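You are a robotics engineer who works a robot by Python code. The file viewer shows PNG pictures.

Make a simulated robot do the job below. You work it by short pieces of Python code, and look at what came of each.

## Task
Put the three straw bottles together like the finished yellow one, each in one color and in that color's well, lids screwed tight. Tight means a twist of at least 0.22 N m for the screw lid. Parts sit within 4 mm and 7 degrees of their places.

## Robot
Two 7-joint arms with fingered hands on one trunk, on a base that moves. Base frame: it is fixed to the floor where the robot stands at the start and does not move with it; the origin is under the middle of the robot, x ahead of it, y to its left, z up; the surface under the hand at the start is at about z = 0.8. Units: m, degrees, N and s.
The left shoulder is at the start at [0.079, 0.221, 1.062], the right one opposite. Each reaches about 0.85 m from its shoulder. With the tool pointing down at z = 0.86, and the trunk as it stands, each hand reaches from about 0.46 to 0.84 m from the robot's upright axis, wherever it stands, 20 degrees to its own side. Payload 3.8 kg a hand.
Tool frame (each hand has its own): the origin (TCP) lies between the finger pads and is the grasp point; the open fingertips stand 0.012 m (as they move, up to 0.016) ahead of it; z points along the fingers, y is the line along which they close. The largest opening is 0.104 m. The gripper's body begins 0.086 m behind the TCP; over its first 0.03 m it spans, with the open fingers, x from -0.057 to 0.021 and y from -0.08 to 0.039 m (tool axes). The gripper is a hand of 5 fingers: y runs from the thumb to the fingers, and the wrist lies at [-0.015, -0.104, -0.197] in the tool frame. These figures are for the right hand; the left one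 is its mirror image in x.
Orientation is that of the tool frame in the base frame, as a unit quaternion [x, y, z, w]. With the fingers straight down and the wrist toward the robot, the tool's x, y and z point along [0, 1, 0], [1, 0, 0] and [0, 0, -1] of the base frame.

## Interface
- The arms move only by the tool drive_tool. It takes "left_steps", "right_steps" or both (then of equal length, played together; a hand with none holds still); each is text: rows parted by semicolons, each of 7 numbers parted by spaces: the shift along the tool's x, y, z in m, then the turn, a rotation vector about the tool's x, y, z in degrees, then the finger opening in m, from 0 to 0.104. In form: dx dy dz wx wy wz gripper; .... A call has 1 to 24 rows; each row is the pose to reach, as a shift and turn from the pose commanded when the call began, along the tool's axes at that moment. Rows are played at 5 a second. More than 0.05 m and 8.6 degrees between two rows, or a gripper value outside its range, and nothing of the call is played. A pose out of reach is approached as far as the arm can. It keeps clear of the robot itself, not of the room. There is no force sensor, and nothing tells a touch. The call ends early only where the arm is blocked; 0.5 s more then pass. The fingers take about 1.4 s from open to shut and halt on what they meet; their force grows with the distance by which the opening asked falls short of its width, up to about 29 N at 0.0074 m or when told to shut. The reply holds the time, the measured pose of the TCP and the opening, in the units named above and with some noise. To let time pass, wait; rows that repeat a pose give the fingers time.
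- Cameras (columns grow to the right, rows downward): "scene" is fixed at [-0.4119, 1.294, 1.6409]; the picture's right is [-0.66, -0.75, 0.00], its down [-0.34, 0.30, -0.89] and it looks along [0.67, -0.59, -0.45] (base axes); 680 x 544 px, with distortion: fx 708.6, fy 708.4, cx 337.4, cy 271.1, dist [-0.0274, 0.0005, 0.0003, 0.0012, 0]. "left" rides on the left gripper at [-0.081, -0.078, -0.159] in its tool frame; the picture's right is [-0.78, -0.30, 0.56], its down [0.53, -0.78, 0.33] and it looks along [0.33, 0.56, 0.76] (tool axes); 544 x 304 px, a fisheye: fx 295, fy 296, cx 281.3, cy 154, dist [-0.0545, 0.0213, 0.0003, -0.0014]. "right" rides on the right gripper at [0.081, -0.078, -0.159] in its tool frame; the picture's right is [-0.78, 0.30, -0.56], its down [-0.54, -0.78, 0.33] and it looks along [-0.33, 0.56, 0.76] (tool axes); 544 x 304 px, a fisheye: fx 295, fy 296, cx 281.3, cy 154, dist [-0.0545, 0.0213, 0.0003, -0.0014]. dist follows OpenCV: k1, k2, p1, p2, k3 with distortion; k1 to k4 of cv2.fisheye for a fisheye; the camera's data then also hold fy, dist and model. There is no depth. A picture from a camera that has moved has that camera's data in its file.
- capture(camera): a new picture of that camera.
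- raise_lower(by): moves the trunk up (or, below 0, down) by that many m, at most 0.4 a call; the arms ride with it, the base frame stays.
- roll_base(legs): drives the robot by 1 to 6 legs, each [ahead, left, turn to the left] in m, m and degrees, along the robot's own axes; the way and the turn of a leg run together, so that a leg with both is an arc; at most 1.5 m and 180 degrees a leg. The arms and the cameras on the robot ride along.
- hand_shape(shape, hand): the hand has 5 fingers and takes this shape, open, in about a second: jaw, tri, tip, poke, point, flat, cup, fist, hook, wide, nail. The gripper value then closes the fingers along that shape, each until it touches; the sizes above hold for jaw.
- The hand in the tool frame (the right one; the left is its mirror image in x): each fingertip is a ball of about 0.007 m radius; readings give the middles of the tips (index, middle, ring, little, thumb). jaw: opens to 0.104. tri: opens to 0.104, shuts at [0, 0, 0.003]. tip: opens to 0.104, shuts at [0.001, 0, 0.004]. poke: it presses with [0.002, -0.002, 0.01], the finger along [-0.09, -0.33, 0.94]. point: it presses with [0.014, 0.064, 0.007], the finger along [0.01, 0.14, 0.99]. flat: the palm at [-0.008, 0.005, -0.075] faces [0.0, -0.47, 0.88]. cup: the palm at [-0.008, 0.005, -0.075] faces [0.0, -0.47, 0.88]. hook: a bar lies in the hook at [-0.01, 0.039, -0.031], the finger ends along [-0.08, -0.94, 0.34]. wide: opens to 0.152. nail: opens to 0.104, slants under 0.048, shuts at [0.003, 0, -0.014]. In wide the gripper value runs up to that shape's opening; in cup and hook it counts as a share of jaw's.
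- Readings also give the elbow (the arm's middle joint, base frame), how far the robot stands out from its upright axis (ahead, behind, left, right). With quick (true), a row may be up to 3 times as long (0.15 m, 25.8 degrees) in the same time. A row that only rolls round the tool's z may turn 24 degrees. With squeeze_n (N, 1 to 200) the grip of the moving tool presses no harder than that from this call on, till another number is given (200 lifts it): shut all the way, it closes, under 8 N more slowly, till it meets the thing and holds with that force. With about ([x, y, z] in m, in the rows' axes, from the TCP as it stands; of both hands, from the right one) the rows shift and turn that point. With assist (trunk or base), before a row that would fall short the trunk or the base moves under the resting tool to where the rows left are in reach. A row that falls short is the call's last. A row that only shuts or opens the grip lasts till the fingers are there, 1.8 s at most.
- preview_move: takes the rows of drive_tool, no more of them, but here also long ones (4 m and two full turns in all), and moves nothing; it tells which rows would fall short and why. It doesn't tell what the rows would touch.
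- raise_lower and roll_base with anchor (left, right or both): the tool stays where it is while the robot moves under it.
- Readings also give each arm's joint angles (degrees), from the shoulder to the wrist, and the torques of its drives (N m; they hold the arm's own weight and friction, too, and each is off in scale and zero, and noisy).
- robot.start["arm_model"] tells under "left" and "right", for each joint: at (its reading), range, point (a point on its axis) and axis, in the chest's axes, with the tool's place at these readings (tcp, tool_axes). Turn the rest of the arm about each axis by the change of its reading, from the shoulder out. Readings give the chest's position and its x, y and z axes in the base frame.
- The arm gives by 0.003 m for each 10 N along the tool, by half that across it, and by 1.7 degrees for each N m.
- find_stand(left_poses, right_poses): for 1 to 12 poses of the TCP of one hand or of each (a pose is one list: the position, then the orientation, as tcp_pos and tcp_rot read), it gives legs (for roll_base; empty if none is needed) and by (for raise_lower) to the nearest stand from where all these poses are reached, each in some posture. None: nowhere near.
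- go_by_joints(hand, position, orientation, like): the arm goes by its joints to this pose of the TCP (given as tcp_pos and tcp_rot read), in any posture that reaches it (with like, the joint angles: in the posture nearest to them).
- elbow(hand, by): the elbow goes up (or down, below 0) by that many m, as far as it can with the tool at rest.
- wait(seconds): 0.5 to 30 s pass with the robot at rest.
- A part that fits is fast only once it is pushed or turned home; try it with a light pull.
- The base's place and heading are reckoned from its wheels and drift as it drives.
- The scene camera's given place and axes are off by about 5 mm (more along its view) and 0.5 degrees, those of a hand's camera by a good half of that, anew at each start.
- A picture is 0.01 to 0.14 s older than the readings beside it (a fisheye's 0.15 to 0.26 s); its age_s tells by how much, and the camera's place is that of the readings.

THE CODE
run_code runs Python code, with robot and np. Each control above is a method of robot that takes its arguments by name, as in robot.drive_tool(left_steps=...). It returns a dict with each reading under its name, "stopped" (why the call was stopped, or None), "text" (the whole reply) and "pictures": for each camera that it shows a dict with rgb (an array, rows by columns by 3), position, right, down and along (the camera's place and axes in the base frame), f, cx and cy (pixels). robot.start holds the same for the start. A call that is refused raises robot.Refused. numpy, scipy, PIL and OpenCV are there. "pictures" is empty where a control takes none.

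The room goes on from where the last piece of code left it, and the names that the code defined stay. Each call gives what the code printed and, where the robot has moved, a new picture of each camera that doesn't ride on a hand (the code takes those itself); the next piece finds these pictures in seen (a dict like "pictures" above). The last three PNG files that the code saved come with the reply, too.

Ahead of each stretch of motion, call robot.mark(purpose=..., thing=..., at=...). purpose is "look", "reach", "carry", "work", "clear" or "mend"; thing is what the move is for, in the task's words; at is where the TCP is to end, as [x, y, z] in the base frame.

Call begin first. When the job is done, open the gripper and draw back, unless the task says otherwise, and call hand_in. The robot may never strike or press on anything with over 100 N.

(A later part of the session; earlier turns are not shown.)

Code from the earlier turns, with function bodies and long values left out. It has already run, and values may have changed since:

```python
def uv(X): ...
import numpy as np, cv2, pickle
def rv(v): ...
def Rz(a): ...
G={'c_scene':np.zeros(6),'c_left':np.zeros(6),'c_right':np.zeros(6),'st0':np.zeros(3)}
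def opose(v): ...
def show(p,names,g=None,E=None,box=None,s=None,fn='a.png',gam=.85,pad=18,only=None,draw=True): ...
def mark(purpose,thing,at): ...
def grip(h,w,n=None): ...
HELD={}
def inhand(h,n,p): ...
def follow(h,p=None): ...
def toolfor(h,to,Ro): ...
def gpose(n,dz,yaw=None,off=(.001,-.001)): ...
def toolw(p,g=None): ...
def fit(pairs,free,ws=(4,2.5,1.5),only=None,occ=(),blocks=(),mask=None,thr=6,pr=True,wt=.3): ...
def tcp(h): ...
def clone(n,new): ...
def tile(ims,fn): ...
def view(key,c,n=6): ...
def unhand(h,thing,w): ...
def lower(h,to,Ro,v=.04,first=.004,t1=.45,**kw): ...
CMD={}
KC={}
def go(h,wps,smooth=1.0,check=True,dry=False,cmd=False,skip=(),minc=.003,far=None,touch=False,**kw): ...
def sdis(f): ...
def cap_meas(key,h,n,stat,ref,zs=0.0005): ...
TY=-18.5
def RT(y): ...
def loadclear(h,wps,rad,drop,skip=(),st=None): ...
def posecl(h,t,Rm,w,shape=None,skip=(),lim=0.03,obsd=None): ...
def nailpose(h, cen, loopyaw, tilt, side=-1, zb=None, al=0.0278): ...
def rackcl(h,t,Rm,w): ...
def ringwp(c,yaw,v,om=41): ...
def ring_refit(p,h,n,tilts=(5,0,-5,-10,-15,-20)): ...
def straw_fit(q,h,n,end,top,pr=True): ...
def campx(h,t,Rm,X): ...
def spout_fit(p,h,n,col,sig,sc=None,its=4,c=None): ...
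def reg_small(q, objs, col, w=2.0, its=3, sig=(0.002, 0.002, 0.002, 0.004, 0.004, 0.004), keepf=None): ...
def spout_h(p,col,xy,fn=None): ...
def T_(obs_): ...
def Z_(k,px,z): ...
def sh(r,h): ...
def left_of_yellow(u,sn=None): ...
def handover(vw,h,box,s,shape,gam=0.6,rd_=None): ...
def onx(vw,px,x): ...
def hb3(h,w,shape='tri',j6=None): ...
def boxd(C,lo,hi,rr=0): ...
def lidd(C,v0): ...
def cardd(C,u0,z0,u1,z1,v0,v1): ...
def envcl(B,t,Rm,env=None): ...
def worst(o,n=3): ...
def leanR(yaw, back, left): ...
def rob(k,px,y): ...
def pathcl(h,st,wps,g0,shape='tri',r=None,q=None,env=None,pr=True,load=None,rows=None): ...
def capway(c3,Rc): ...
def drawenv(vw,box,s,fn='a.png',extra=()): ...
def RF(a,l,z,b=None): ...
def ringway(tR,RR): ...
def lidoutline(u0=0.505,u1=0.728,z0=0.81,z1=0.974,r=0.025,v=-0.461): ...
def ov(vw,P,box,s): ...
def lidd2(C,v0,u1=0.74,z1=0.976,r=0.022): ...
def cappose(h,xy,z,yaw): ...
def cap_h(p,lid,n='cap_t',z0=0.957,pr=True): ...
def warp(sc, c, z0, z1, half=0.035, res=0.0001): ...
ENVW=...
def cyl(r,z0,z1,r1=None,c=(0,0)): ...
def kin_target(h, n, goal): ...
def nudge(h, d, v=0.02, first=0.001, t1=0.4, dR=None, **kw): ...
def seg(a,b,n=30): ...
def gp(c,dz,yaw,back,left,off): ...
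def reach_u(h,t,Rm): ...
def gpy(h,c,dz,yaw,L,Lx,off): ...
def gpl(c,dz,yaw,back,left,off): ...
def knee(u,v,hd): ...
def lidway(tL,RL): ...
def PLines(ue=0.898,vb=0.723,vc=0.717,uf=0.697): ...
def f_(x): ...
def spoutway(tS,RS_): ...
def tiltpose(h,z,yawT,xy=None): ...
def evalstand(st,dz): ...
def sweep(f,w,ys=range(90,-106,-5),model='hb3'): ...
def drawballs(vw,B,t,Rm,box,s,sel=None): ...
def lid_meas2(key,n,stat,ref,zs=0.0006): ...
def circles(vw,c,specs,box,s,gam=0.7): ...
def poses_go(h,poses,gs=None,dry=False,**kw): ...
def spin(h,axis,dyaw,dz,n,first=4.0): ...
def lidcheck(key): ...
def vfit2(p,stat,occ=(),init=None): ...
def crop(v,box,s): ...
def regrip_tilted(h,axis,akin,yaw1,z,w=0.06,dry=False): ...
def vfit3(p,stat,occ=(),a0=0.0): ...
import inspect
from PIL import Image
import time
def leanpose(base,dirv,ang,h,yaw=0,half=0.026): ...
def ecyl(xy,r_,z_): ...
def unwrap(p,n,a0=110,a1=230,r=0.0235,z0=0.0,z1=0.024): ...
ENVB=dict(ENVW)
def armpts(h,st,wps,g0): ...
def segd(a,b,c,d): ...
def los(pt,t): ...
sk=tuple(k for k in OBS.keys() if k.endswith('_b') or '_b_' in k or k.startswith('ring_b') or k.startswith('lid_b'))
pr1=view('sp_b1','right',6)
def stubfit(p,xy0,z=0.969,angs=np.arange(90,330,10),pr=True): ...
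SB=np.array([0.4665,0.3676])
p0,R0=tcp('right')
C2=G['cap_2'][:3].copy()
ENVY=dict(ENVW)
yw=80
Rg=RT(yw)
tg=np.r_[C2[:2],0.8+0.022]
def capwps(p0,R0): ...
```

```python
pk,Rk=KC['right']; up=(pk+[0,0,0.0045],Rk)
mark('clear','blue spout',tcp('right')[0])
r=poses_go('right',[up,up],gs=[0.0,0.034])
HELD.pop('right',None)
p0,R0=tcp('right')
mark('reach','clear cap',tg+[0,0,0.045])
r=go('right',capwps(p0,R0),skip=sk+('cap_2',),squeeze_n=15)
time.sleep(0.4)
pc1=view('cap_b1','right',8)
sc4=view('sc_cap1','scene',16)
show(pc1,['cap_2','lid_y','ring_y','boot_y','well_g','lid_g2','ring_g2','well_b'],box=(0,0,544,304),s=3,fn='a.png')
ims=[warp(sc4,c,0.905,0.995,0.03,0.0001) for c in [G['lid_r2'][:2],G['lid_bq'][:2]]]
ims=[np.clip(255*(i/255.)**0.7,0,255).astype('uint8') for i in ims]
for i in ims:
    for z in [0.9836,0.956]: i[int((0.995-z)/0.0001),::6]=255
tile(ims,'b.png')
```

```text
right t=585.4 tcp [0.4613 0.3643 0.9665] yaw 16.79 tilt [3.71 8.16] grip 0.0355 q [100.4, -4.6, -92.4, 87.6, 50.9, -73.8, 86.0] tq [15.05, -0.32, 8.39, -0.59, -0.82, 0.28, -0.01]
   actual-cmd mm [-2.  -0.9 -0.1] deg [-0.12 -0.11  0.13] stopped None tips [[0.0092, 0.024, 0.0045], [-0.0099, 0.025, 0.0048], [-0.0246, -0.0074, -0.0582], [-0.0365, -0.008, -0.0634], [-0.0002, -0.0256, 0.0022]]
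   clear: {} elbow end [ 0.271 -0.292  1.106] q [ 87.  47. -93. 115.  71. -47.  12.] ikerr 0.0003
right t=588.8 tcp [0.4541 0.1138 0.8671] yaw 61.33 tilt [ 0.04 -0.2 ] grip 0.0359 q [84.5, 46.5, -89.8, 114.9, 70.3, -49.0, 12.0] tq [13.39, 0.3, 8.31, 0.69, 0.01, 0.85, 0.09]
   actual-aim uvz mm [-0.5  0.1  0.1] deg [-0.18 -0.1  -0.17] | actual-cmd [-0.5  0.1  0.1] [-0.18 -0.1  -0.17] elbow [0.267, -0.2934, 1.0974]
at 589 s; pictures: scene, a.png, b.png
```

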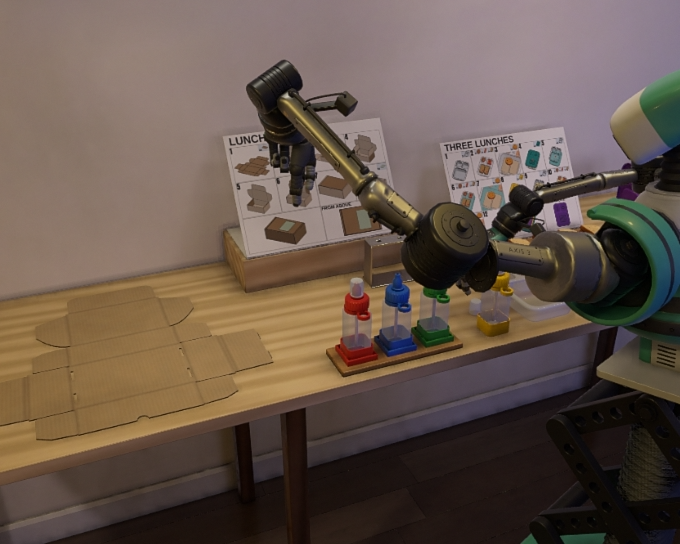

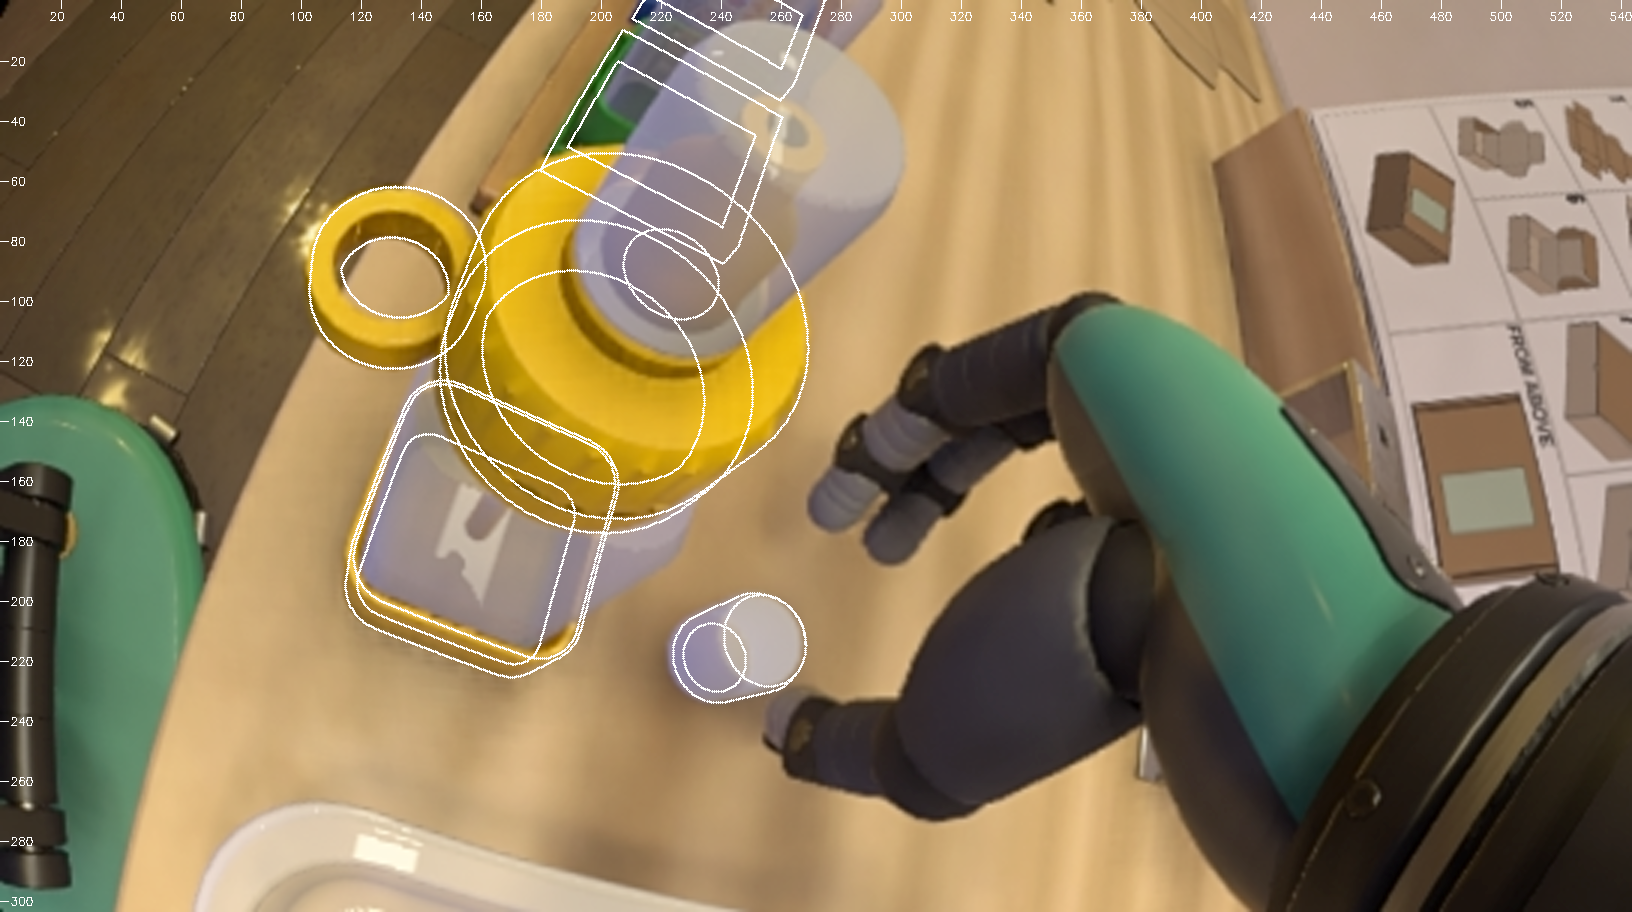

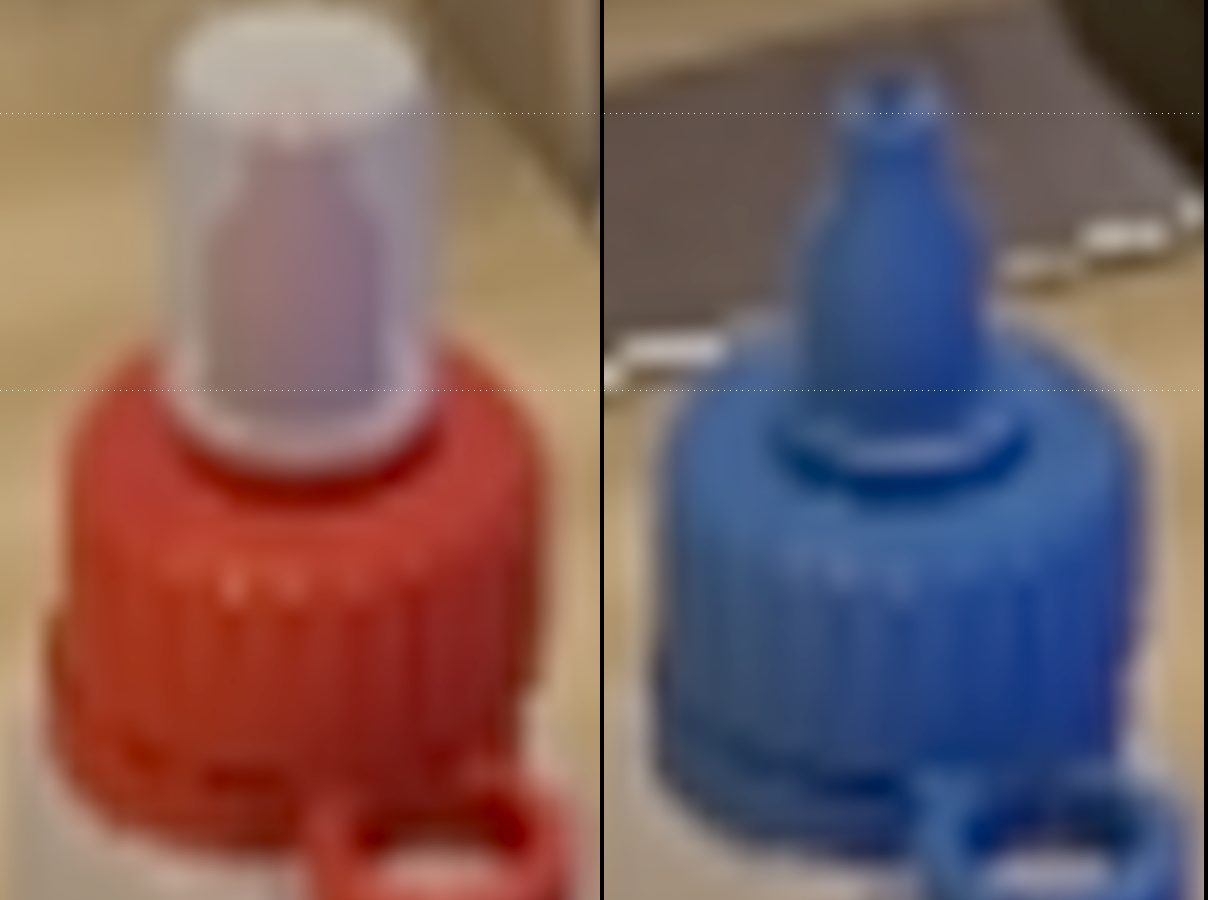

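```python
clone('cap_2','cap_2x')
for it in range(2):
    E=fit([(pc1,['cap_2x'])],{'cap_2x':(None,[0.003,0.003,0.0001,0,0.0001,0.0001])},ws=(3,2,1.5),wt=0.08,pr=it==1)
t_,R_=toolw(pc1); print(R_.T@(G['cap_2x'][:3]-t_))
show(pc1,['cap_2x'],box=(210,185,290,245),s=12,fn='a.png')
print(sdis(gpose)[:800]); print(sdis(cap_meas)[:3000]); print(sdis(cappose)[:600]); print(sdis(cap_h)[:300])
```

```text
med res 0.135 n 116
cap_2x [0.4531 0.1137 0.8002] [ 0. -0.  0.] moved [-0. -0. -0.] sd [0.17 0.15 0.1 ] [0.   0.01 0.01]
[ 0.001  -0.0004  0.0669]
yaw POP_JUMP_IF_NOT_NONE:to L1 np .degrees|self G n [] #3 [] call1 JUMP_FORWARD:to L2 yaw ->y Rdown y call1 ->Rm G n [] #None #3 BINARY_SLICE: #0 #0 dz BUILD_LIST:3 op+ Rm np .array|self BUILD_LIST:0 off LIST_EXTEND:1 #0 LIST_APPEND:1 call1 op@ op- Rm BUILD_TUPLE:2 RETURN_VALUE:
view LOAD_FAST_LOAD_FAST:key, h call2 ->p view #'s' key op+ #'scene' call2 STORE_FAST_LOAD_FAST:sc, p .pop|self #'hm' #None call2 POP_TOP: follow LOAD_FAST_LOAD_FAST:h, p call2 POP_TOP: vfit LOAD_FAST_LOAD_FAST:p, stat n BUILD_LIST:1 #0 BUILD_LIST:0 #(0.0008, 0.0008, 0.0005, 0.001, 0.001, 0.001) LIST_EXTEND:1 BUILD_TUPLE:2 #('occ', 'vs') CALL_KW:4 POP_TOP: follow LOAD_FAST_LOAD_FAST:h, p call2 POP_TOP: fit LOAD_FAST_LOAD_FAST:p, n BUILD_LIST:1 BUILD_TUPLE:2 BUILD_LIST:1 n #None #0.002 #0.002 zs #0 #0.03 #0.03 BUILD_LIST:6 BUILD_TUPLE:2 BUILD_MAP:1 #(3, 2, 1.2) #0.1 #3 #'cap' #'out' #'bore' BUILD_LIST:2 BUILD_MAP:1 #('ws', 'wt', 'thr', 'only') CALL_KW:6 ->E inhand LOAD_FAST_LOAD_FAST:h, n p call3 POP_TOP: print #'off' G n [] #None #3 BINARY_SLICE: G ref [] #None #3 BINARY_SLICE: op- #1000 op* .round|self #1 call1 call2 POP_TOP: pj cor sc call1 G n [] #None #None #3 BUILD_SLICE:2 BUILD_TUPLE:2 [] call2 #0 [] .round|self call0 .astype|self int call1 ->cs show LOAD_FAST_LOAD_FAST:p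, n ref BUILD_LIST:2 E #(245, 170, 345, 255) #7 #'a.png' #0.7 #('E', 'box', 's', 'fn', 'gam') CALL_KW:7 ->a show p BUILD_LIST:0 #(245, 170, 345, 255) #7 #'a.png' #False #0.7 #('box', 's', 'fn', 'draw', 'gam') CALL_KW:7 ->b show LOAD_FAST_LOAD_FAST:sc, n BUILD_LIST:1 cs #0 [] #18 op- cs #1 [] #28 op- cs #0 [] #18 op+ cs #1 [] #22 op+ BUILD_TUPLE:4 #12 #'a.png' #('box', 's', 'fn') CALL_KW:5 ->c tile LOAD_FAST_LOAD_FAST:a, b c BUILD_LIST:3 #'a.png' call2 POP_TOP: p RETURN_VALUE:
HELD h [] UNPACK_SEQUENCE:3 STORE_FAST_STORE_FAST:n, a ->B RT yaw call1 STORE_FAST_LOAD_FAST:R0_, R0_ B #None #None BUILD_SLICE:2 #2 BUILD_TUPLE:2 [] op@ ->ax rv np .cross|self ax BUILD_LIST:0 #(0, 0, 1.0) LIST_EXTEND:1 call2 call1 STORE_FAST_LOAD_FAST:Q, Q R0_ op@ ->Rm np .r_ xy #None #2 BINARY_SLICE: z BUILD_TUPLE:2 [] LOAD_FAST_LOAD_FAST:Rm, a op@ op- Rm BUILD_TUPLE:2 RETURN_VALUE:
np .r_ G lid [] #None #2 BINARY_SLICE: z0 #0 #0 #0 BUILD_TUPLE:5 [] G n STORE_SUBSCR: fit LOAD_FAST_LOAD_FAST:p, n BUILD_LIST:1 BUILD_TUPLE:2 BUILD_LIST:1 n #None BUILD_LIST:0 #(5e-05, 5e-05, 0.004, 0, 0.02, 0.02) LIST_EXTEND:1 BUILD_TUPLE:2 BUILD_MAP:1 #(3, 2, 1.2) #0.1 #3 #'cap' #'out' #'bore' BUI
at 589 s; pictures: a.png
```

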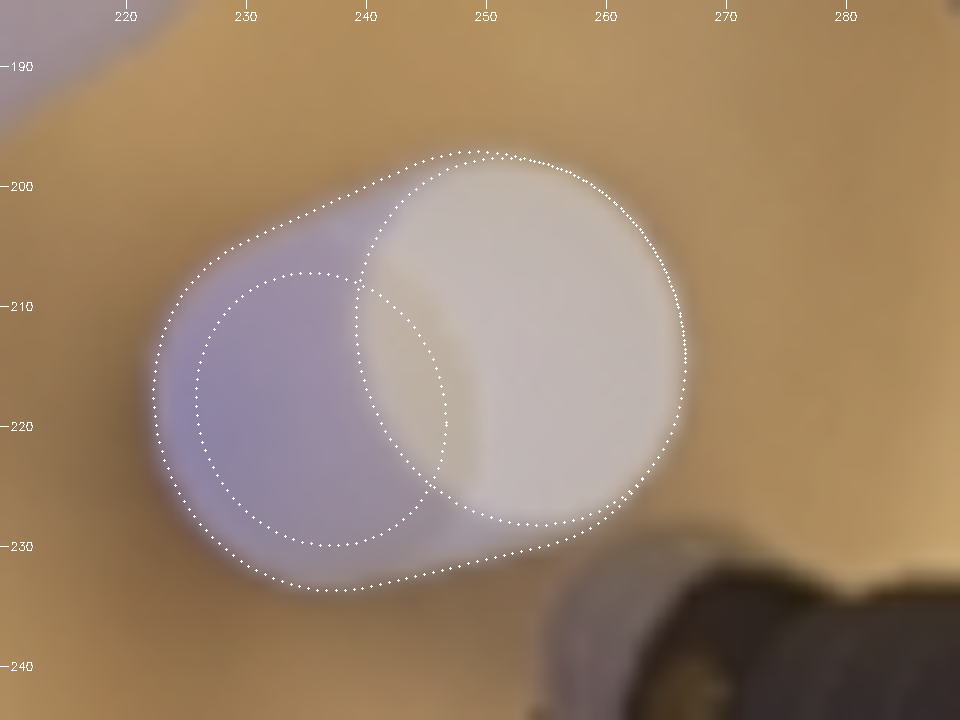

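```python
tg,Rg=gpose('cap_2x',0.022,TY+80,(-0.0005,0.0005))
mark('reach','clear cap',tg)
r=go('right',[(tg,Rg,None,0.08)],check=False,far=False)
r=grip('right',0.0,15)
time.sleep(0.3)
pc2=view('cap_b2','right',6)
clone('cap_2x','cap_bh')
q=dict(pc2); q.pop('hm',None)
for it in range(2):
    E=fit([(pc2,['cap_bh'])],{'cap_bh':(None,[0.002,0.002,0.0003,0,0.02,0.02])},ws=(3,2,1.2),wt=0.1,thr=3,pr=it==1)
inhand('right','cap_bh',pc2)
show(q,['cap_bh'],box=(235,155,325,245),s=11,fn='a.png',gam=0.7)
```

```text
right t=590.2 tcp [0.4527 0.1137 0.8218] yaw 61.85 tilt [-0.31  0.16] grip 0.0359 q [79.7, 45.5, -91.8, 111.9, 66.4, -44.6, 10.6] tq [13.22, 0.8, 8.04, 1.73, -0.16, 0.85, 0.08]
   actual-aim uvz mm [ 0.1  0.3 -0.4] deg [0.05 0.35 0.35] | actual-cmd [-0.1  0.2 -0.3] [-0.06  0.28  0.24] elbow [0.2647, -0.287, 1.0767]
right t=591.7 tcp [0.4523 0.1138 0.822 ] yaw 61.85 tilt [-0.34  0.18] grip 0.0173 q [79.7, 45.5, -91.8, 112.0, 66.4, -44.6, 10.7] tq [13.09, -0.01, 8.48, 1.6, -0.08, 0.81, 0.06]
[[0.0093, 0.0151, 0.0046], [-0.0098, 0.0162, 0.0035], [-0.0246, -0.0064, -0.0611], [-0.0356, -0.0065, -0.0664], [-0.0005, -0.0156, 0.0033]]
med res 0.242 n 70
cap_bh [0.4541 0.1156 0.8003] [ 0.   -0.74  1.45] moved [0.  0.1 0. ] sd [0.32 0.3  0.3 ] [0.   0.65 0.63]
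in hand cap_bh [-0.0008  0.0024  0.0216] yaw -61.86 axis [-0.55  1.33]
at 592 s; pictures: scene, a.png
```

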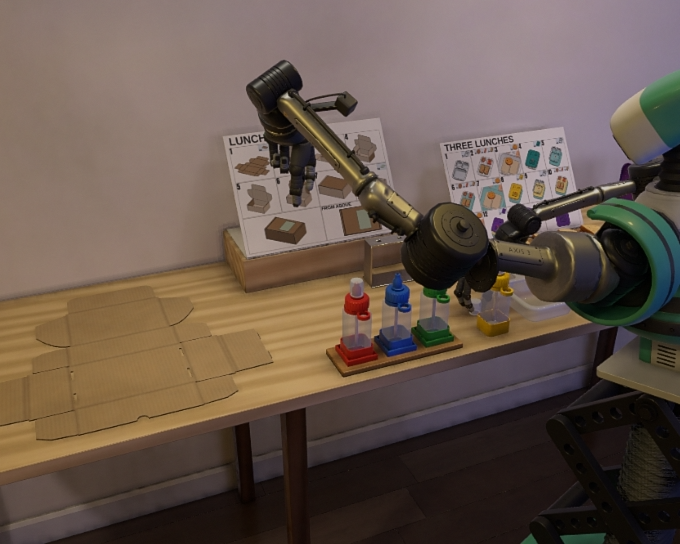

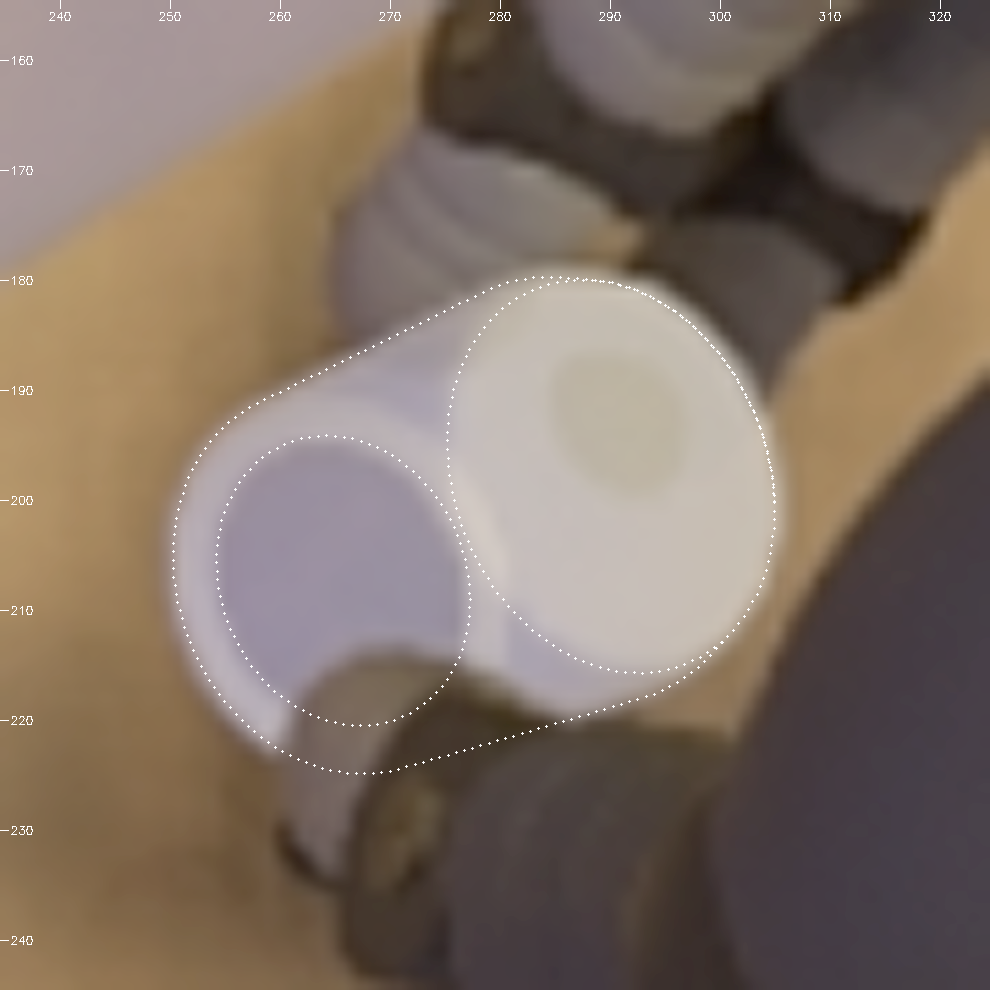

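```python
p0,R0=tcp('right'); YC=45
t1,R1=cappose('right',SB,1.02,YC); t2,R2=cappose('right',SB,0.992,YC)
wps=[(p0+[0.002,0,0.07],R0,None,0.14),(np.r_[C2[:2]+[0.014,0.008],1.0],R0,None,0.22),(np.r_[0.475,0.22,1.05],RT(62),None,0.22,42),(t1,R1,None,0.18,42),(t2,R2,None,0.08)]
o=pathcl('right',(p0,R0),wps,0.0,'tri',env=ENVY,load=0.026)
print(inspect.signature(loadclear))
mark('carry','clear cap',t2)
r=go('right',wps,skip=sk+('cap_2',))
time.sleep(0.4)
pc3=view('cap_b3','right',8)
sc5=view('sc_cap3','scene',16)
follow('right',pc3)
G[pc3['vk']]=G[pr1['vk']].copy()
E=vfit2(pc3,['well_r','well_b','lid_r2','ring_r4','lid_bq','ring_bq'],occ=['cap_bh','cap_r2','spout_bq'])
follow('right',pc3); print('pred',G['cap_bh'][:3],np.degrees(G['cap_bh'][4:]))
q=dict(pc3); q.pop('hm',None)
show(q,['cap_bh','spout_bq','lid_bq','ring_bq'],box=(180,160,330,280),s=8,fn='a.png',gam=0.7)
show(sc5,['cap_bh','spout_bq','lid_bq'],box=(378,246,416,306),s=16,fn='b.png')
```

```text
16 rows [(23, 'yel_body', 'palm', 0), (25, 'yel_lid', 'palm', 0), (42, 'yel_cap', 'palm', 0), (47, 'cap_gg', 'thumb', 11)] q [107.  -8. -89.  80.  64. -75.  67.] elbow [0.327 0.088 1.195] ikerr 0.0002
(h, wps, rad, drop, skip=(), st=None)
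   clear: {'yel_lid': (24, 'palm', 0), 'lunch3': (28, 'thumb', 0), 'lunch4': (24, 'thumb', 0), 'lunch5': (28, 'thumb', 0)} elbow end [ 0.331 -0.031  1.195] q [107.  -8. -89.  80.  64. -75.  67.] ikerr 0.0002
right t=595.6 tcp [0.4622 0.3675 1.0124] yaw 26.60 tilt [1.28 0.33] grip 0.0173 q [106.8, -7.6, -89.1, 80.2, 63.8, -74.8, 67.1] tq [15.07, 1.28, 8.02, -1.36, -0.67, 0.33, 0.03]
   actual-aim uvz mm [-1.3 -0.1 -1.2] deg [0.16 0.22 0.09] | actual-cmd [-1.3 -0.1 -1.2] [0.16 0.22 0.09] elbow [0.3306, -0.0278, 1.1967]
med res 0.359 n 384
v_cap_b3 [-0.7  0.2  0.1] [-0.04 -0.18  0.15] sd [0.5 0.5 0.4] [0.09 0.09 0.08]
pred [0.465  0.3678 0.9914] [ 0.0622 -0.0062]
at 596 s; pictures: scene, a.png, b.png
```

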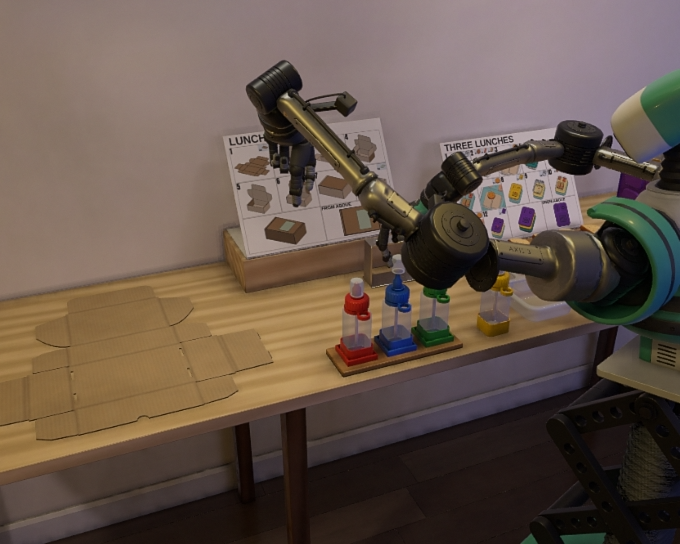

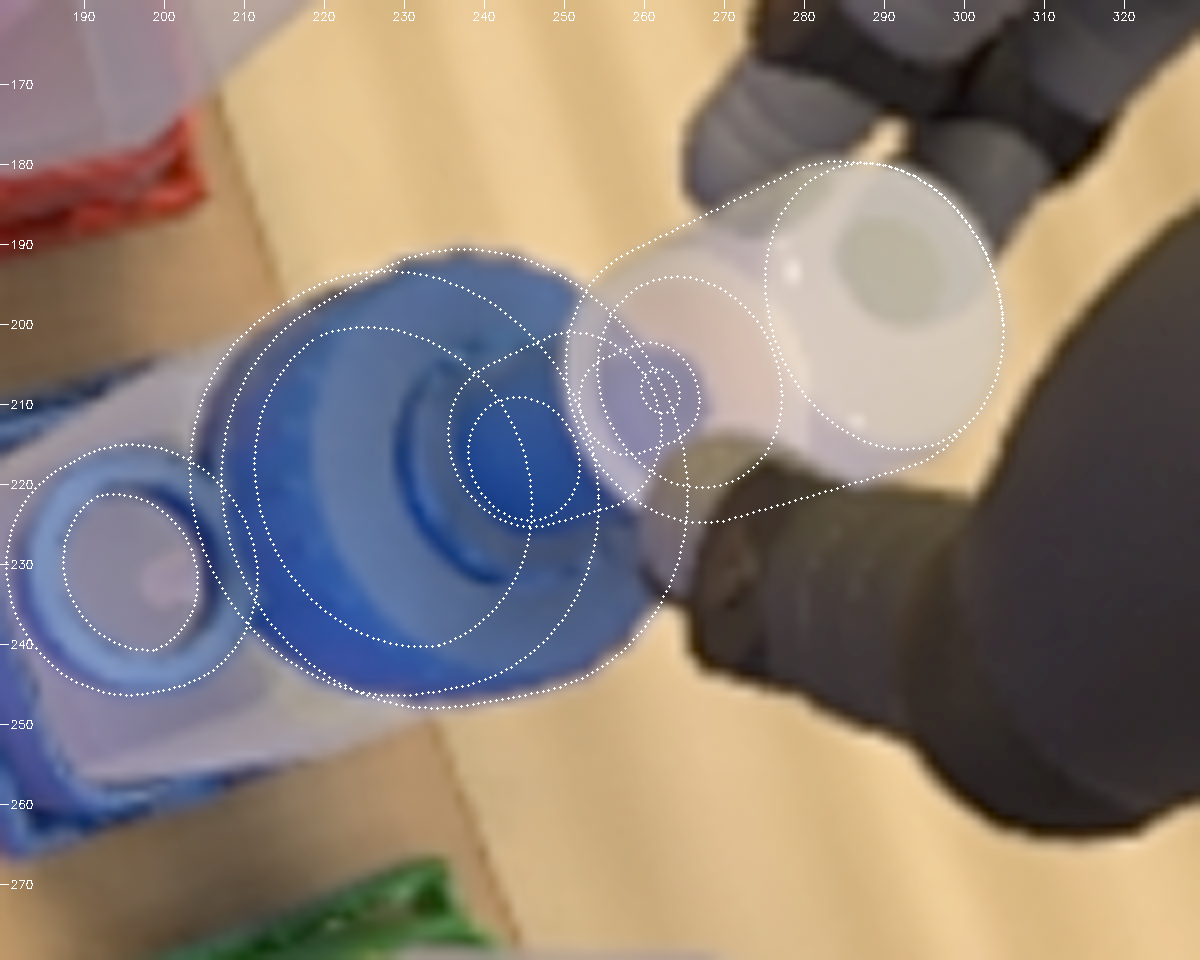

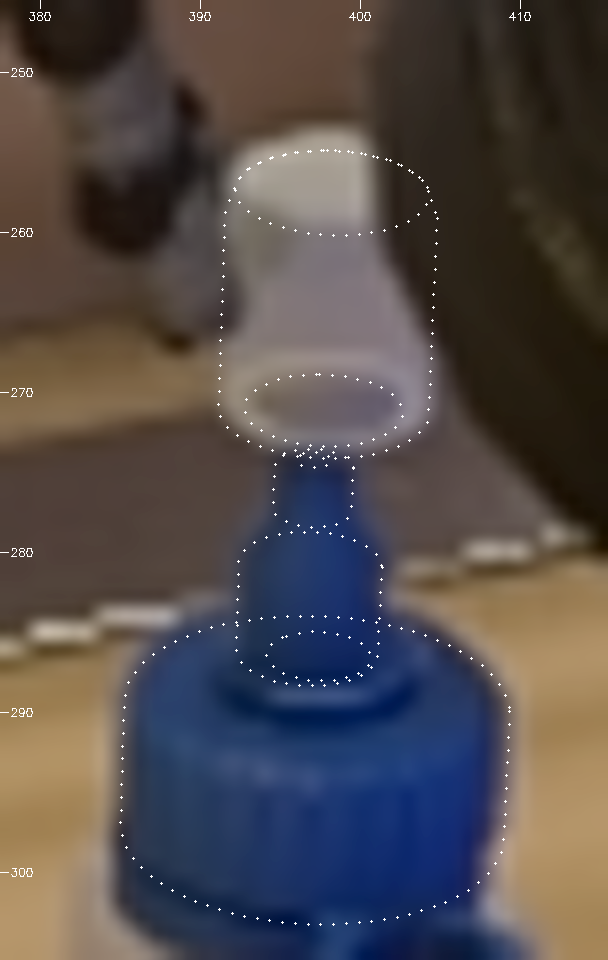

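```python
for it in range(2):
    E=fit([(pc3,['cap_bh'])],{'cap_bh':(None,[0.002,0.002,0.0005,0,0.02,0.02])},ws=(3,2,1.2),wt=0.1,thr=3,pr=it==1,only={'cap':['out','bore']})
inhand('right','cap_bh',pc3)
SC_=np.array([0.4670,0.3673])
Ro,to=opose(G['cap_bh']); yo=np.degrees(np.arctan2(Ro[1,0],Ro[0,0]))
Rt=rv(np.r_[G['cap_bh'][4:]*0.4,0])@Rz(yo)
tt_,_=toolfor('right',np.r_[SC_,0.956],Rt)
mark('work','clear cap',tt_)
r=lower('right',np.r_[SC_,0.9475],Rt,v=0.035,first=0.006,check=False,touch=True,far=False,squeeze_n=20)
time.sleep(0.4)
pc4=view('cap_b4','right',8)
sc6=view('sc_cap4','scene',16)
G[pc4['vk']]=G[pc3['vk']].copy()
E=vfit2(pc4,['well_r','well_b','lid_r2','ring_r4','lid_bq','ring_bq'],occ=['cap_bh','cap_r2','spout_bq'])
follow('right',pc4); print('pred',G['cap_bh'][:3],np.degrees(G['cap_bh'][4:]))
q=dict(pc4); q.pop('hm',None)
clone('cap_bh','cap_bq'); G['cap_bq']=np.r_[SC_,0.956,0,0,0]
show(q,['cap_bq','lid_bq'],box=(200,150,330,260),s=9,fn='a.png',gam=0.7)
ims=[warp(sc6,c,0.905,1.0,0.03,0.0001) for c in [G['lid_r2'][:2],SC_]]
ims=[np.clip(255*(i/255.)**0.7,0,255).astype('uint8') for i in ims]
tile(ims,'b.png')
```

```text
med res 0.137 n 78
cap_bh [0.4644 0.3677 0.9915] [-35.19   0.69   0.34] moved [-0.1  0.   0.1] sd [0.35 0.19 0.47] [0.   0.67 0.91]
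in hand cap_bh [-0.0007  0.0018  0.0215] yaw -61.87 axis [-1.26  1.36]
right t=597.8 tcp [0.4658 0.3674 0.9752] yaw 26.53 tilt [1.92 0.21] grip 0.0155 q [103.3, -7.7, -92.1, 80.5, 59.7, -72.4, 69.1] tq [10.68, -0.57, 4.47, -0.49, 0.31, -0.17, 0.03]
   actual-aim uvz mm [1.1 0.6 6.3] deg [ 0.52 -0.12 -0.15] | actual-cmd [0.2 0.3 6.1] [ 0.52 -0.18 -0.01] elbow [0.3313, -0.0309, 1.1798]
med res 0.401 n 434
v_cap_b4 [-1.2  0.2 -0.2] [-0.07 -0.22  0.19] sd [0.5 0.4 0.4] [0.09 0.09 0.08]
pred [0.4679 0.3675 0.9542] [ 0.5484 -0.3491]
at 599 s; pictures: scene, a.png, b.png
```

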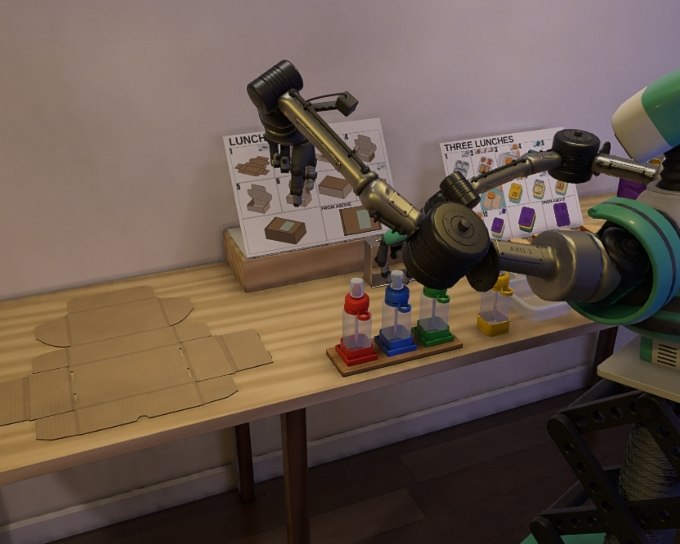

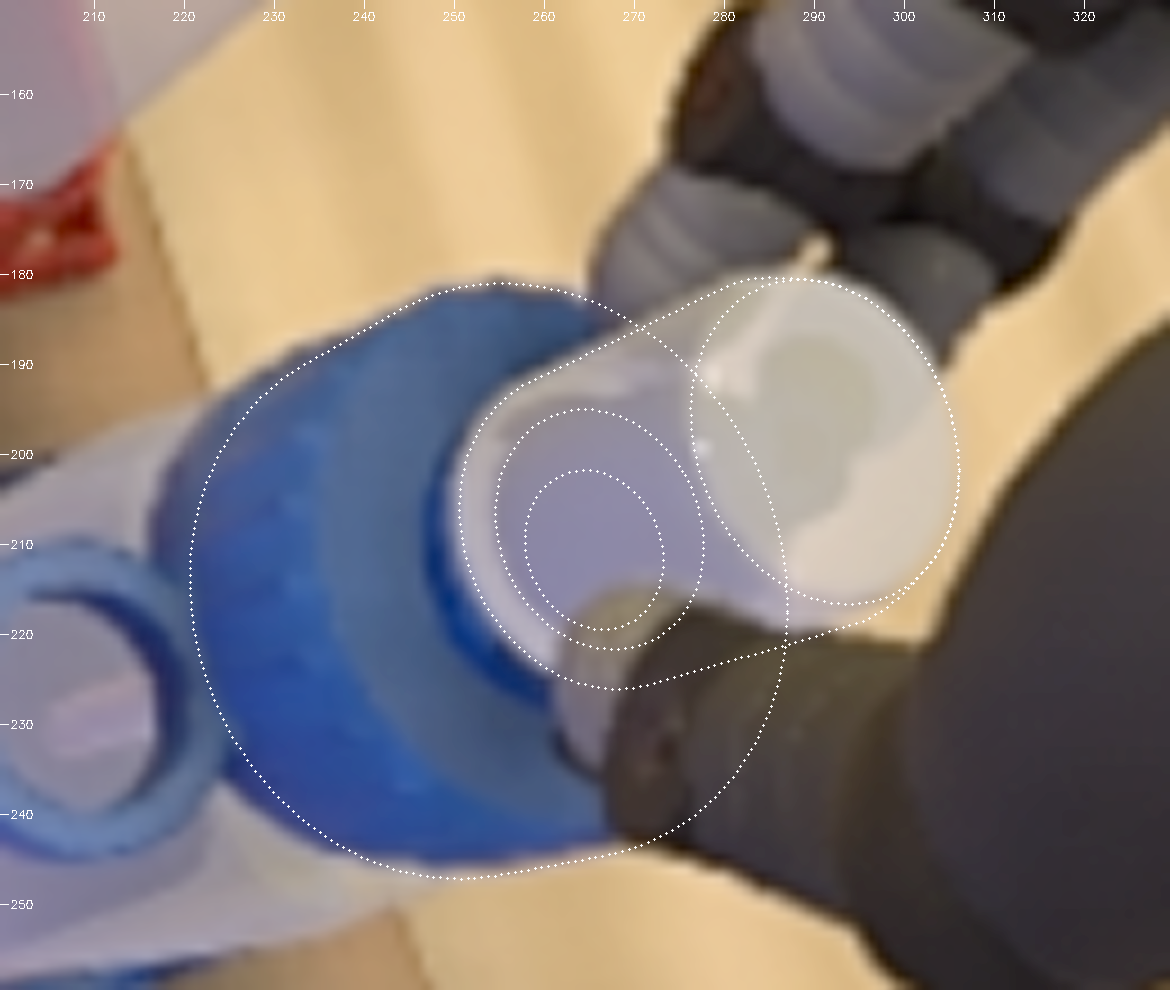

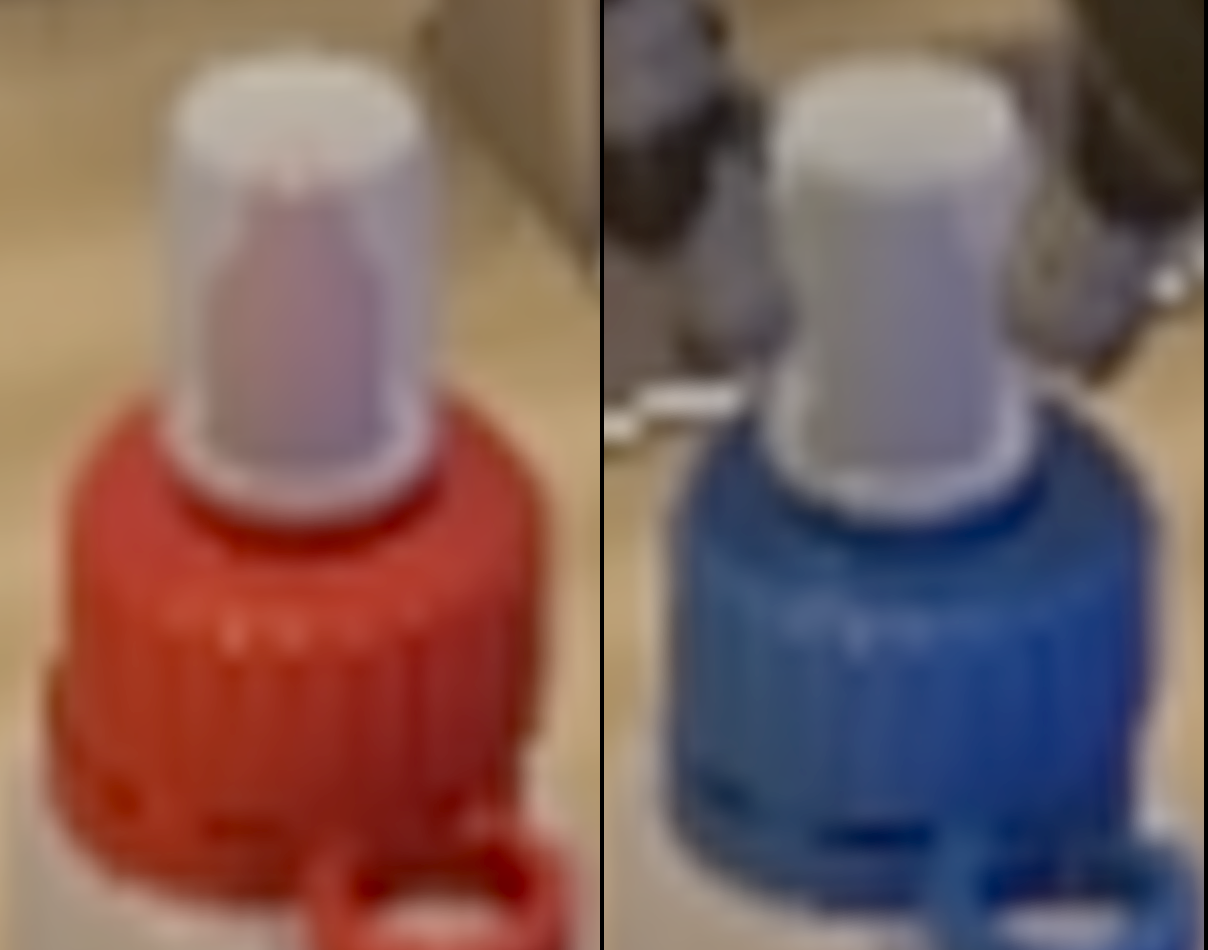

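```python
pk,Rk=KC['right']; up=(pk+[0,0,0.006],Rk)
mark('clear','clear cap',tcp('right')[0])
r=poses_go('right',[up,up],gs=[0.0,0.042])
HELD.pop('right',None)
p0,R0=tcp('right')
tgt=np.array([0.485,0.30,1.09])
wps=[(p0+[0,0,0.045],R0,0.042,0.1),(tgt,RT(35),0.06,0.2,42)]
ENVB['blue_cap']=ecyl(SC_,0.0135,0.987)
o=pathcl('right',(p0,R0),wps,0.042,'tri',env=ENVB)
mark('clear','clear cap',tgt)
r=go('right',wps,check=False)
time.sleep(0.4)
pf=view('fin1','right',10)
scf=view('sc_fin1','scene',16)
Image.fromarray(pf['rgb'].astype(np.uint8)).resize((1632,912),Image.LANCZOS).save('a.png')
Image.fromarray(scf['rgb'].astype(np.uint8)).crop((320,240,540,385)).resize((1540,1015),Image.LANCZOS).save('b.png')
```

```text
right t=600.3 tcp [0.4651 0.3668 0.9759] yaw 26.70 tilt [ 1.78 -0.36] grip 0.0418 q [103.3, -7.8, -91.9, 80.3, 60.1, -72.8, 68.6] tq [14.9, 0.57, 8.34, -1.41, -0.68, 0.3, 0.01]
   actual-cmd mm [-0.4 -0.3  0.8] deg [-0.13 -0.19  0.15] stopped None tips [[0.0088, 0.0277, 0.0032], [-0.0089, 0.028, 0.0043], [-0.0251, -0.0074, -0.0557], [-0.0357, -0.007, -0.0633], [-0.0002, -0.029, 0.0034]]
   7 rows [(7, 'blue_cap', 'finger', 0), (12, 'blue_lid', 'thumb', 0), (12, 'blue_spout', 'finger', 0), (15, 'blue_stub', 'finger', 0)] q [117.   1. -87.  84.  74. -81.  70.] elbow [0.337 0.043 1.249] ikerr 0.0000
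right t=602.2 tcp [0.4852 0.3006 1.0921] yaw 16.43 tilt [0.18 0.08] grip 0.0592 q [112.9, 0.9, -82.1, 83.7, 69.4, -85.8, 68.4] tq [15.51, 0.77, 7.38, -1.84, -0.79, 0.22, 0.0]
   actual-aim uvz mm [-0.   0.7  2.1] deg [ 0.13 -0.14 -0.07] | actual-cmd [-0.   0.7  2.1] [ 0.13 -0.14 -0.07] elbow [0.331, -0.073, 1.2291]
at 602 s; pictures: scene, a.png, b.png
```

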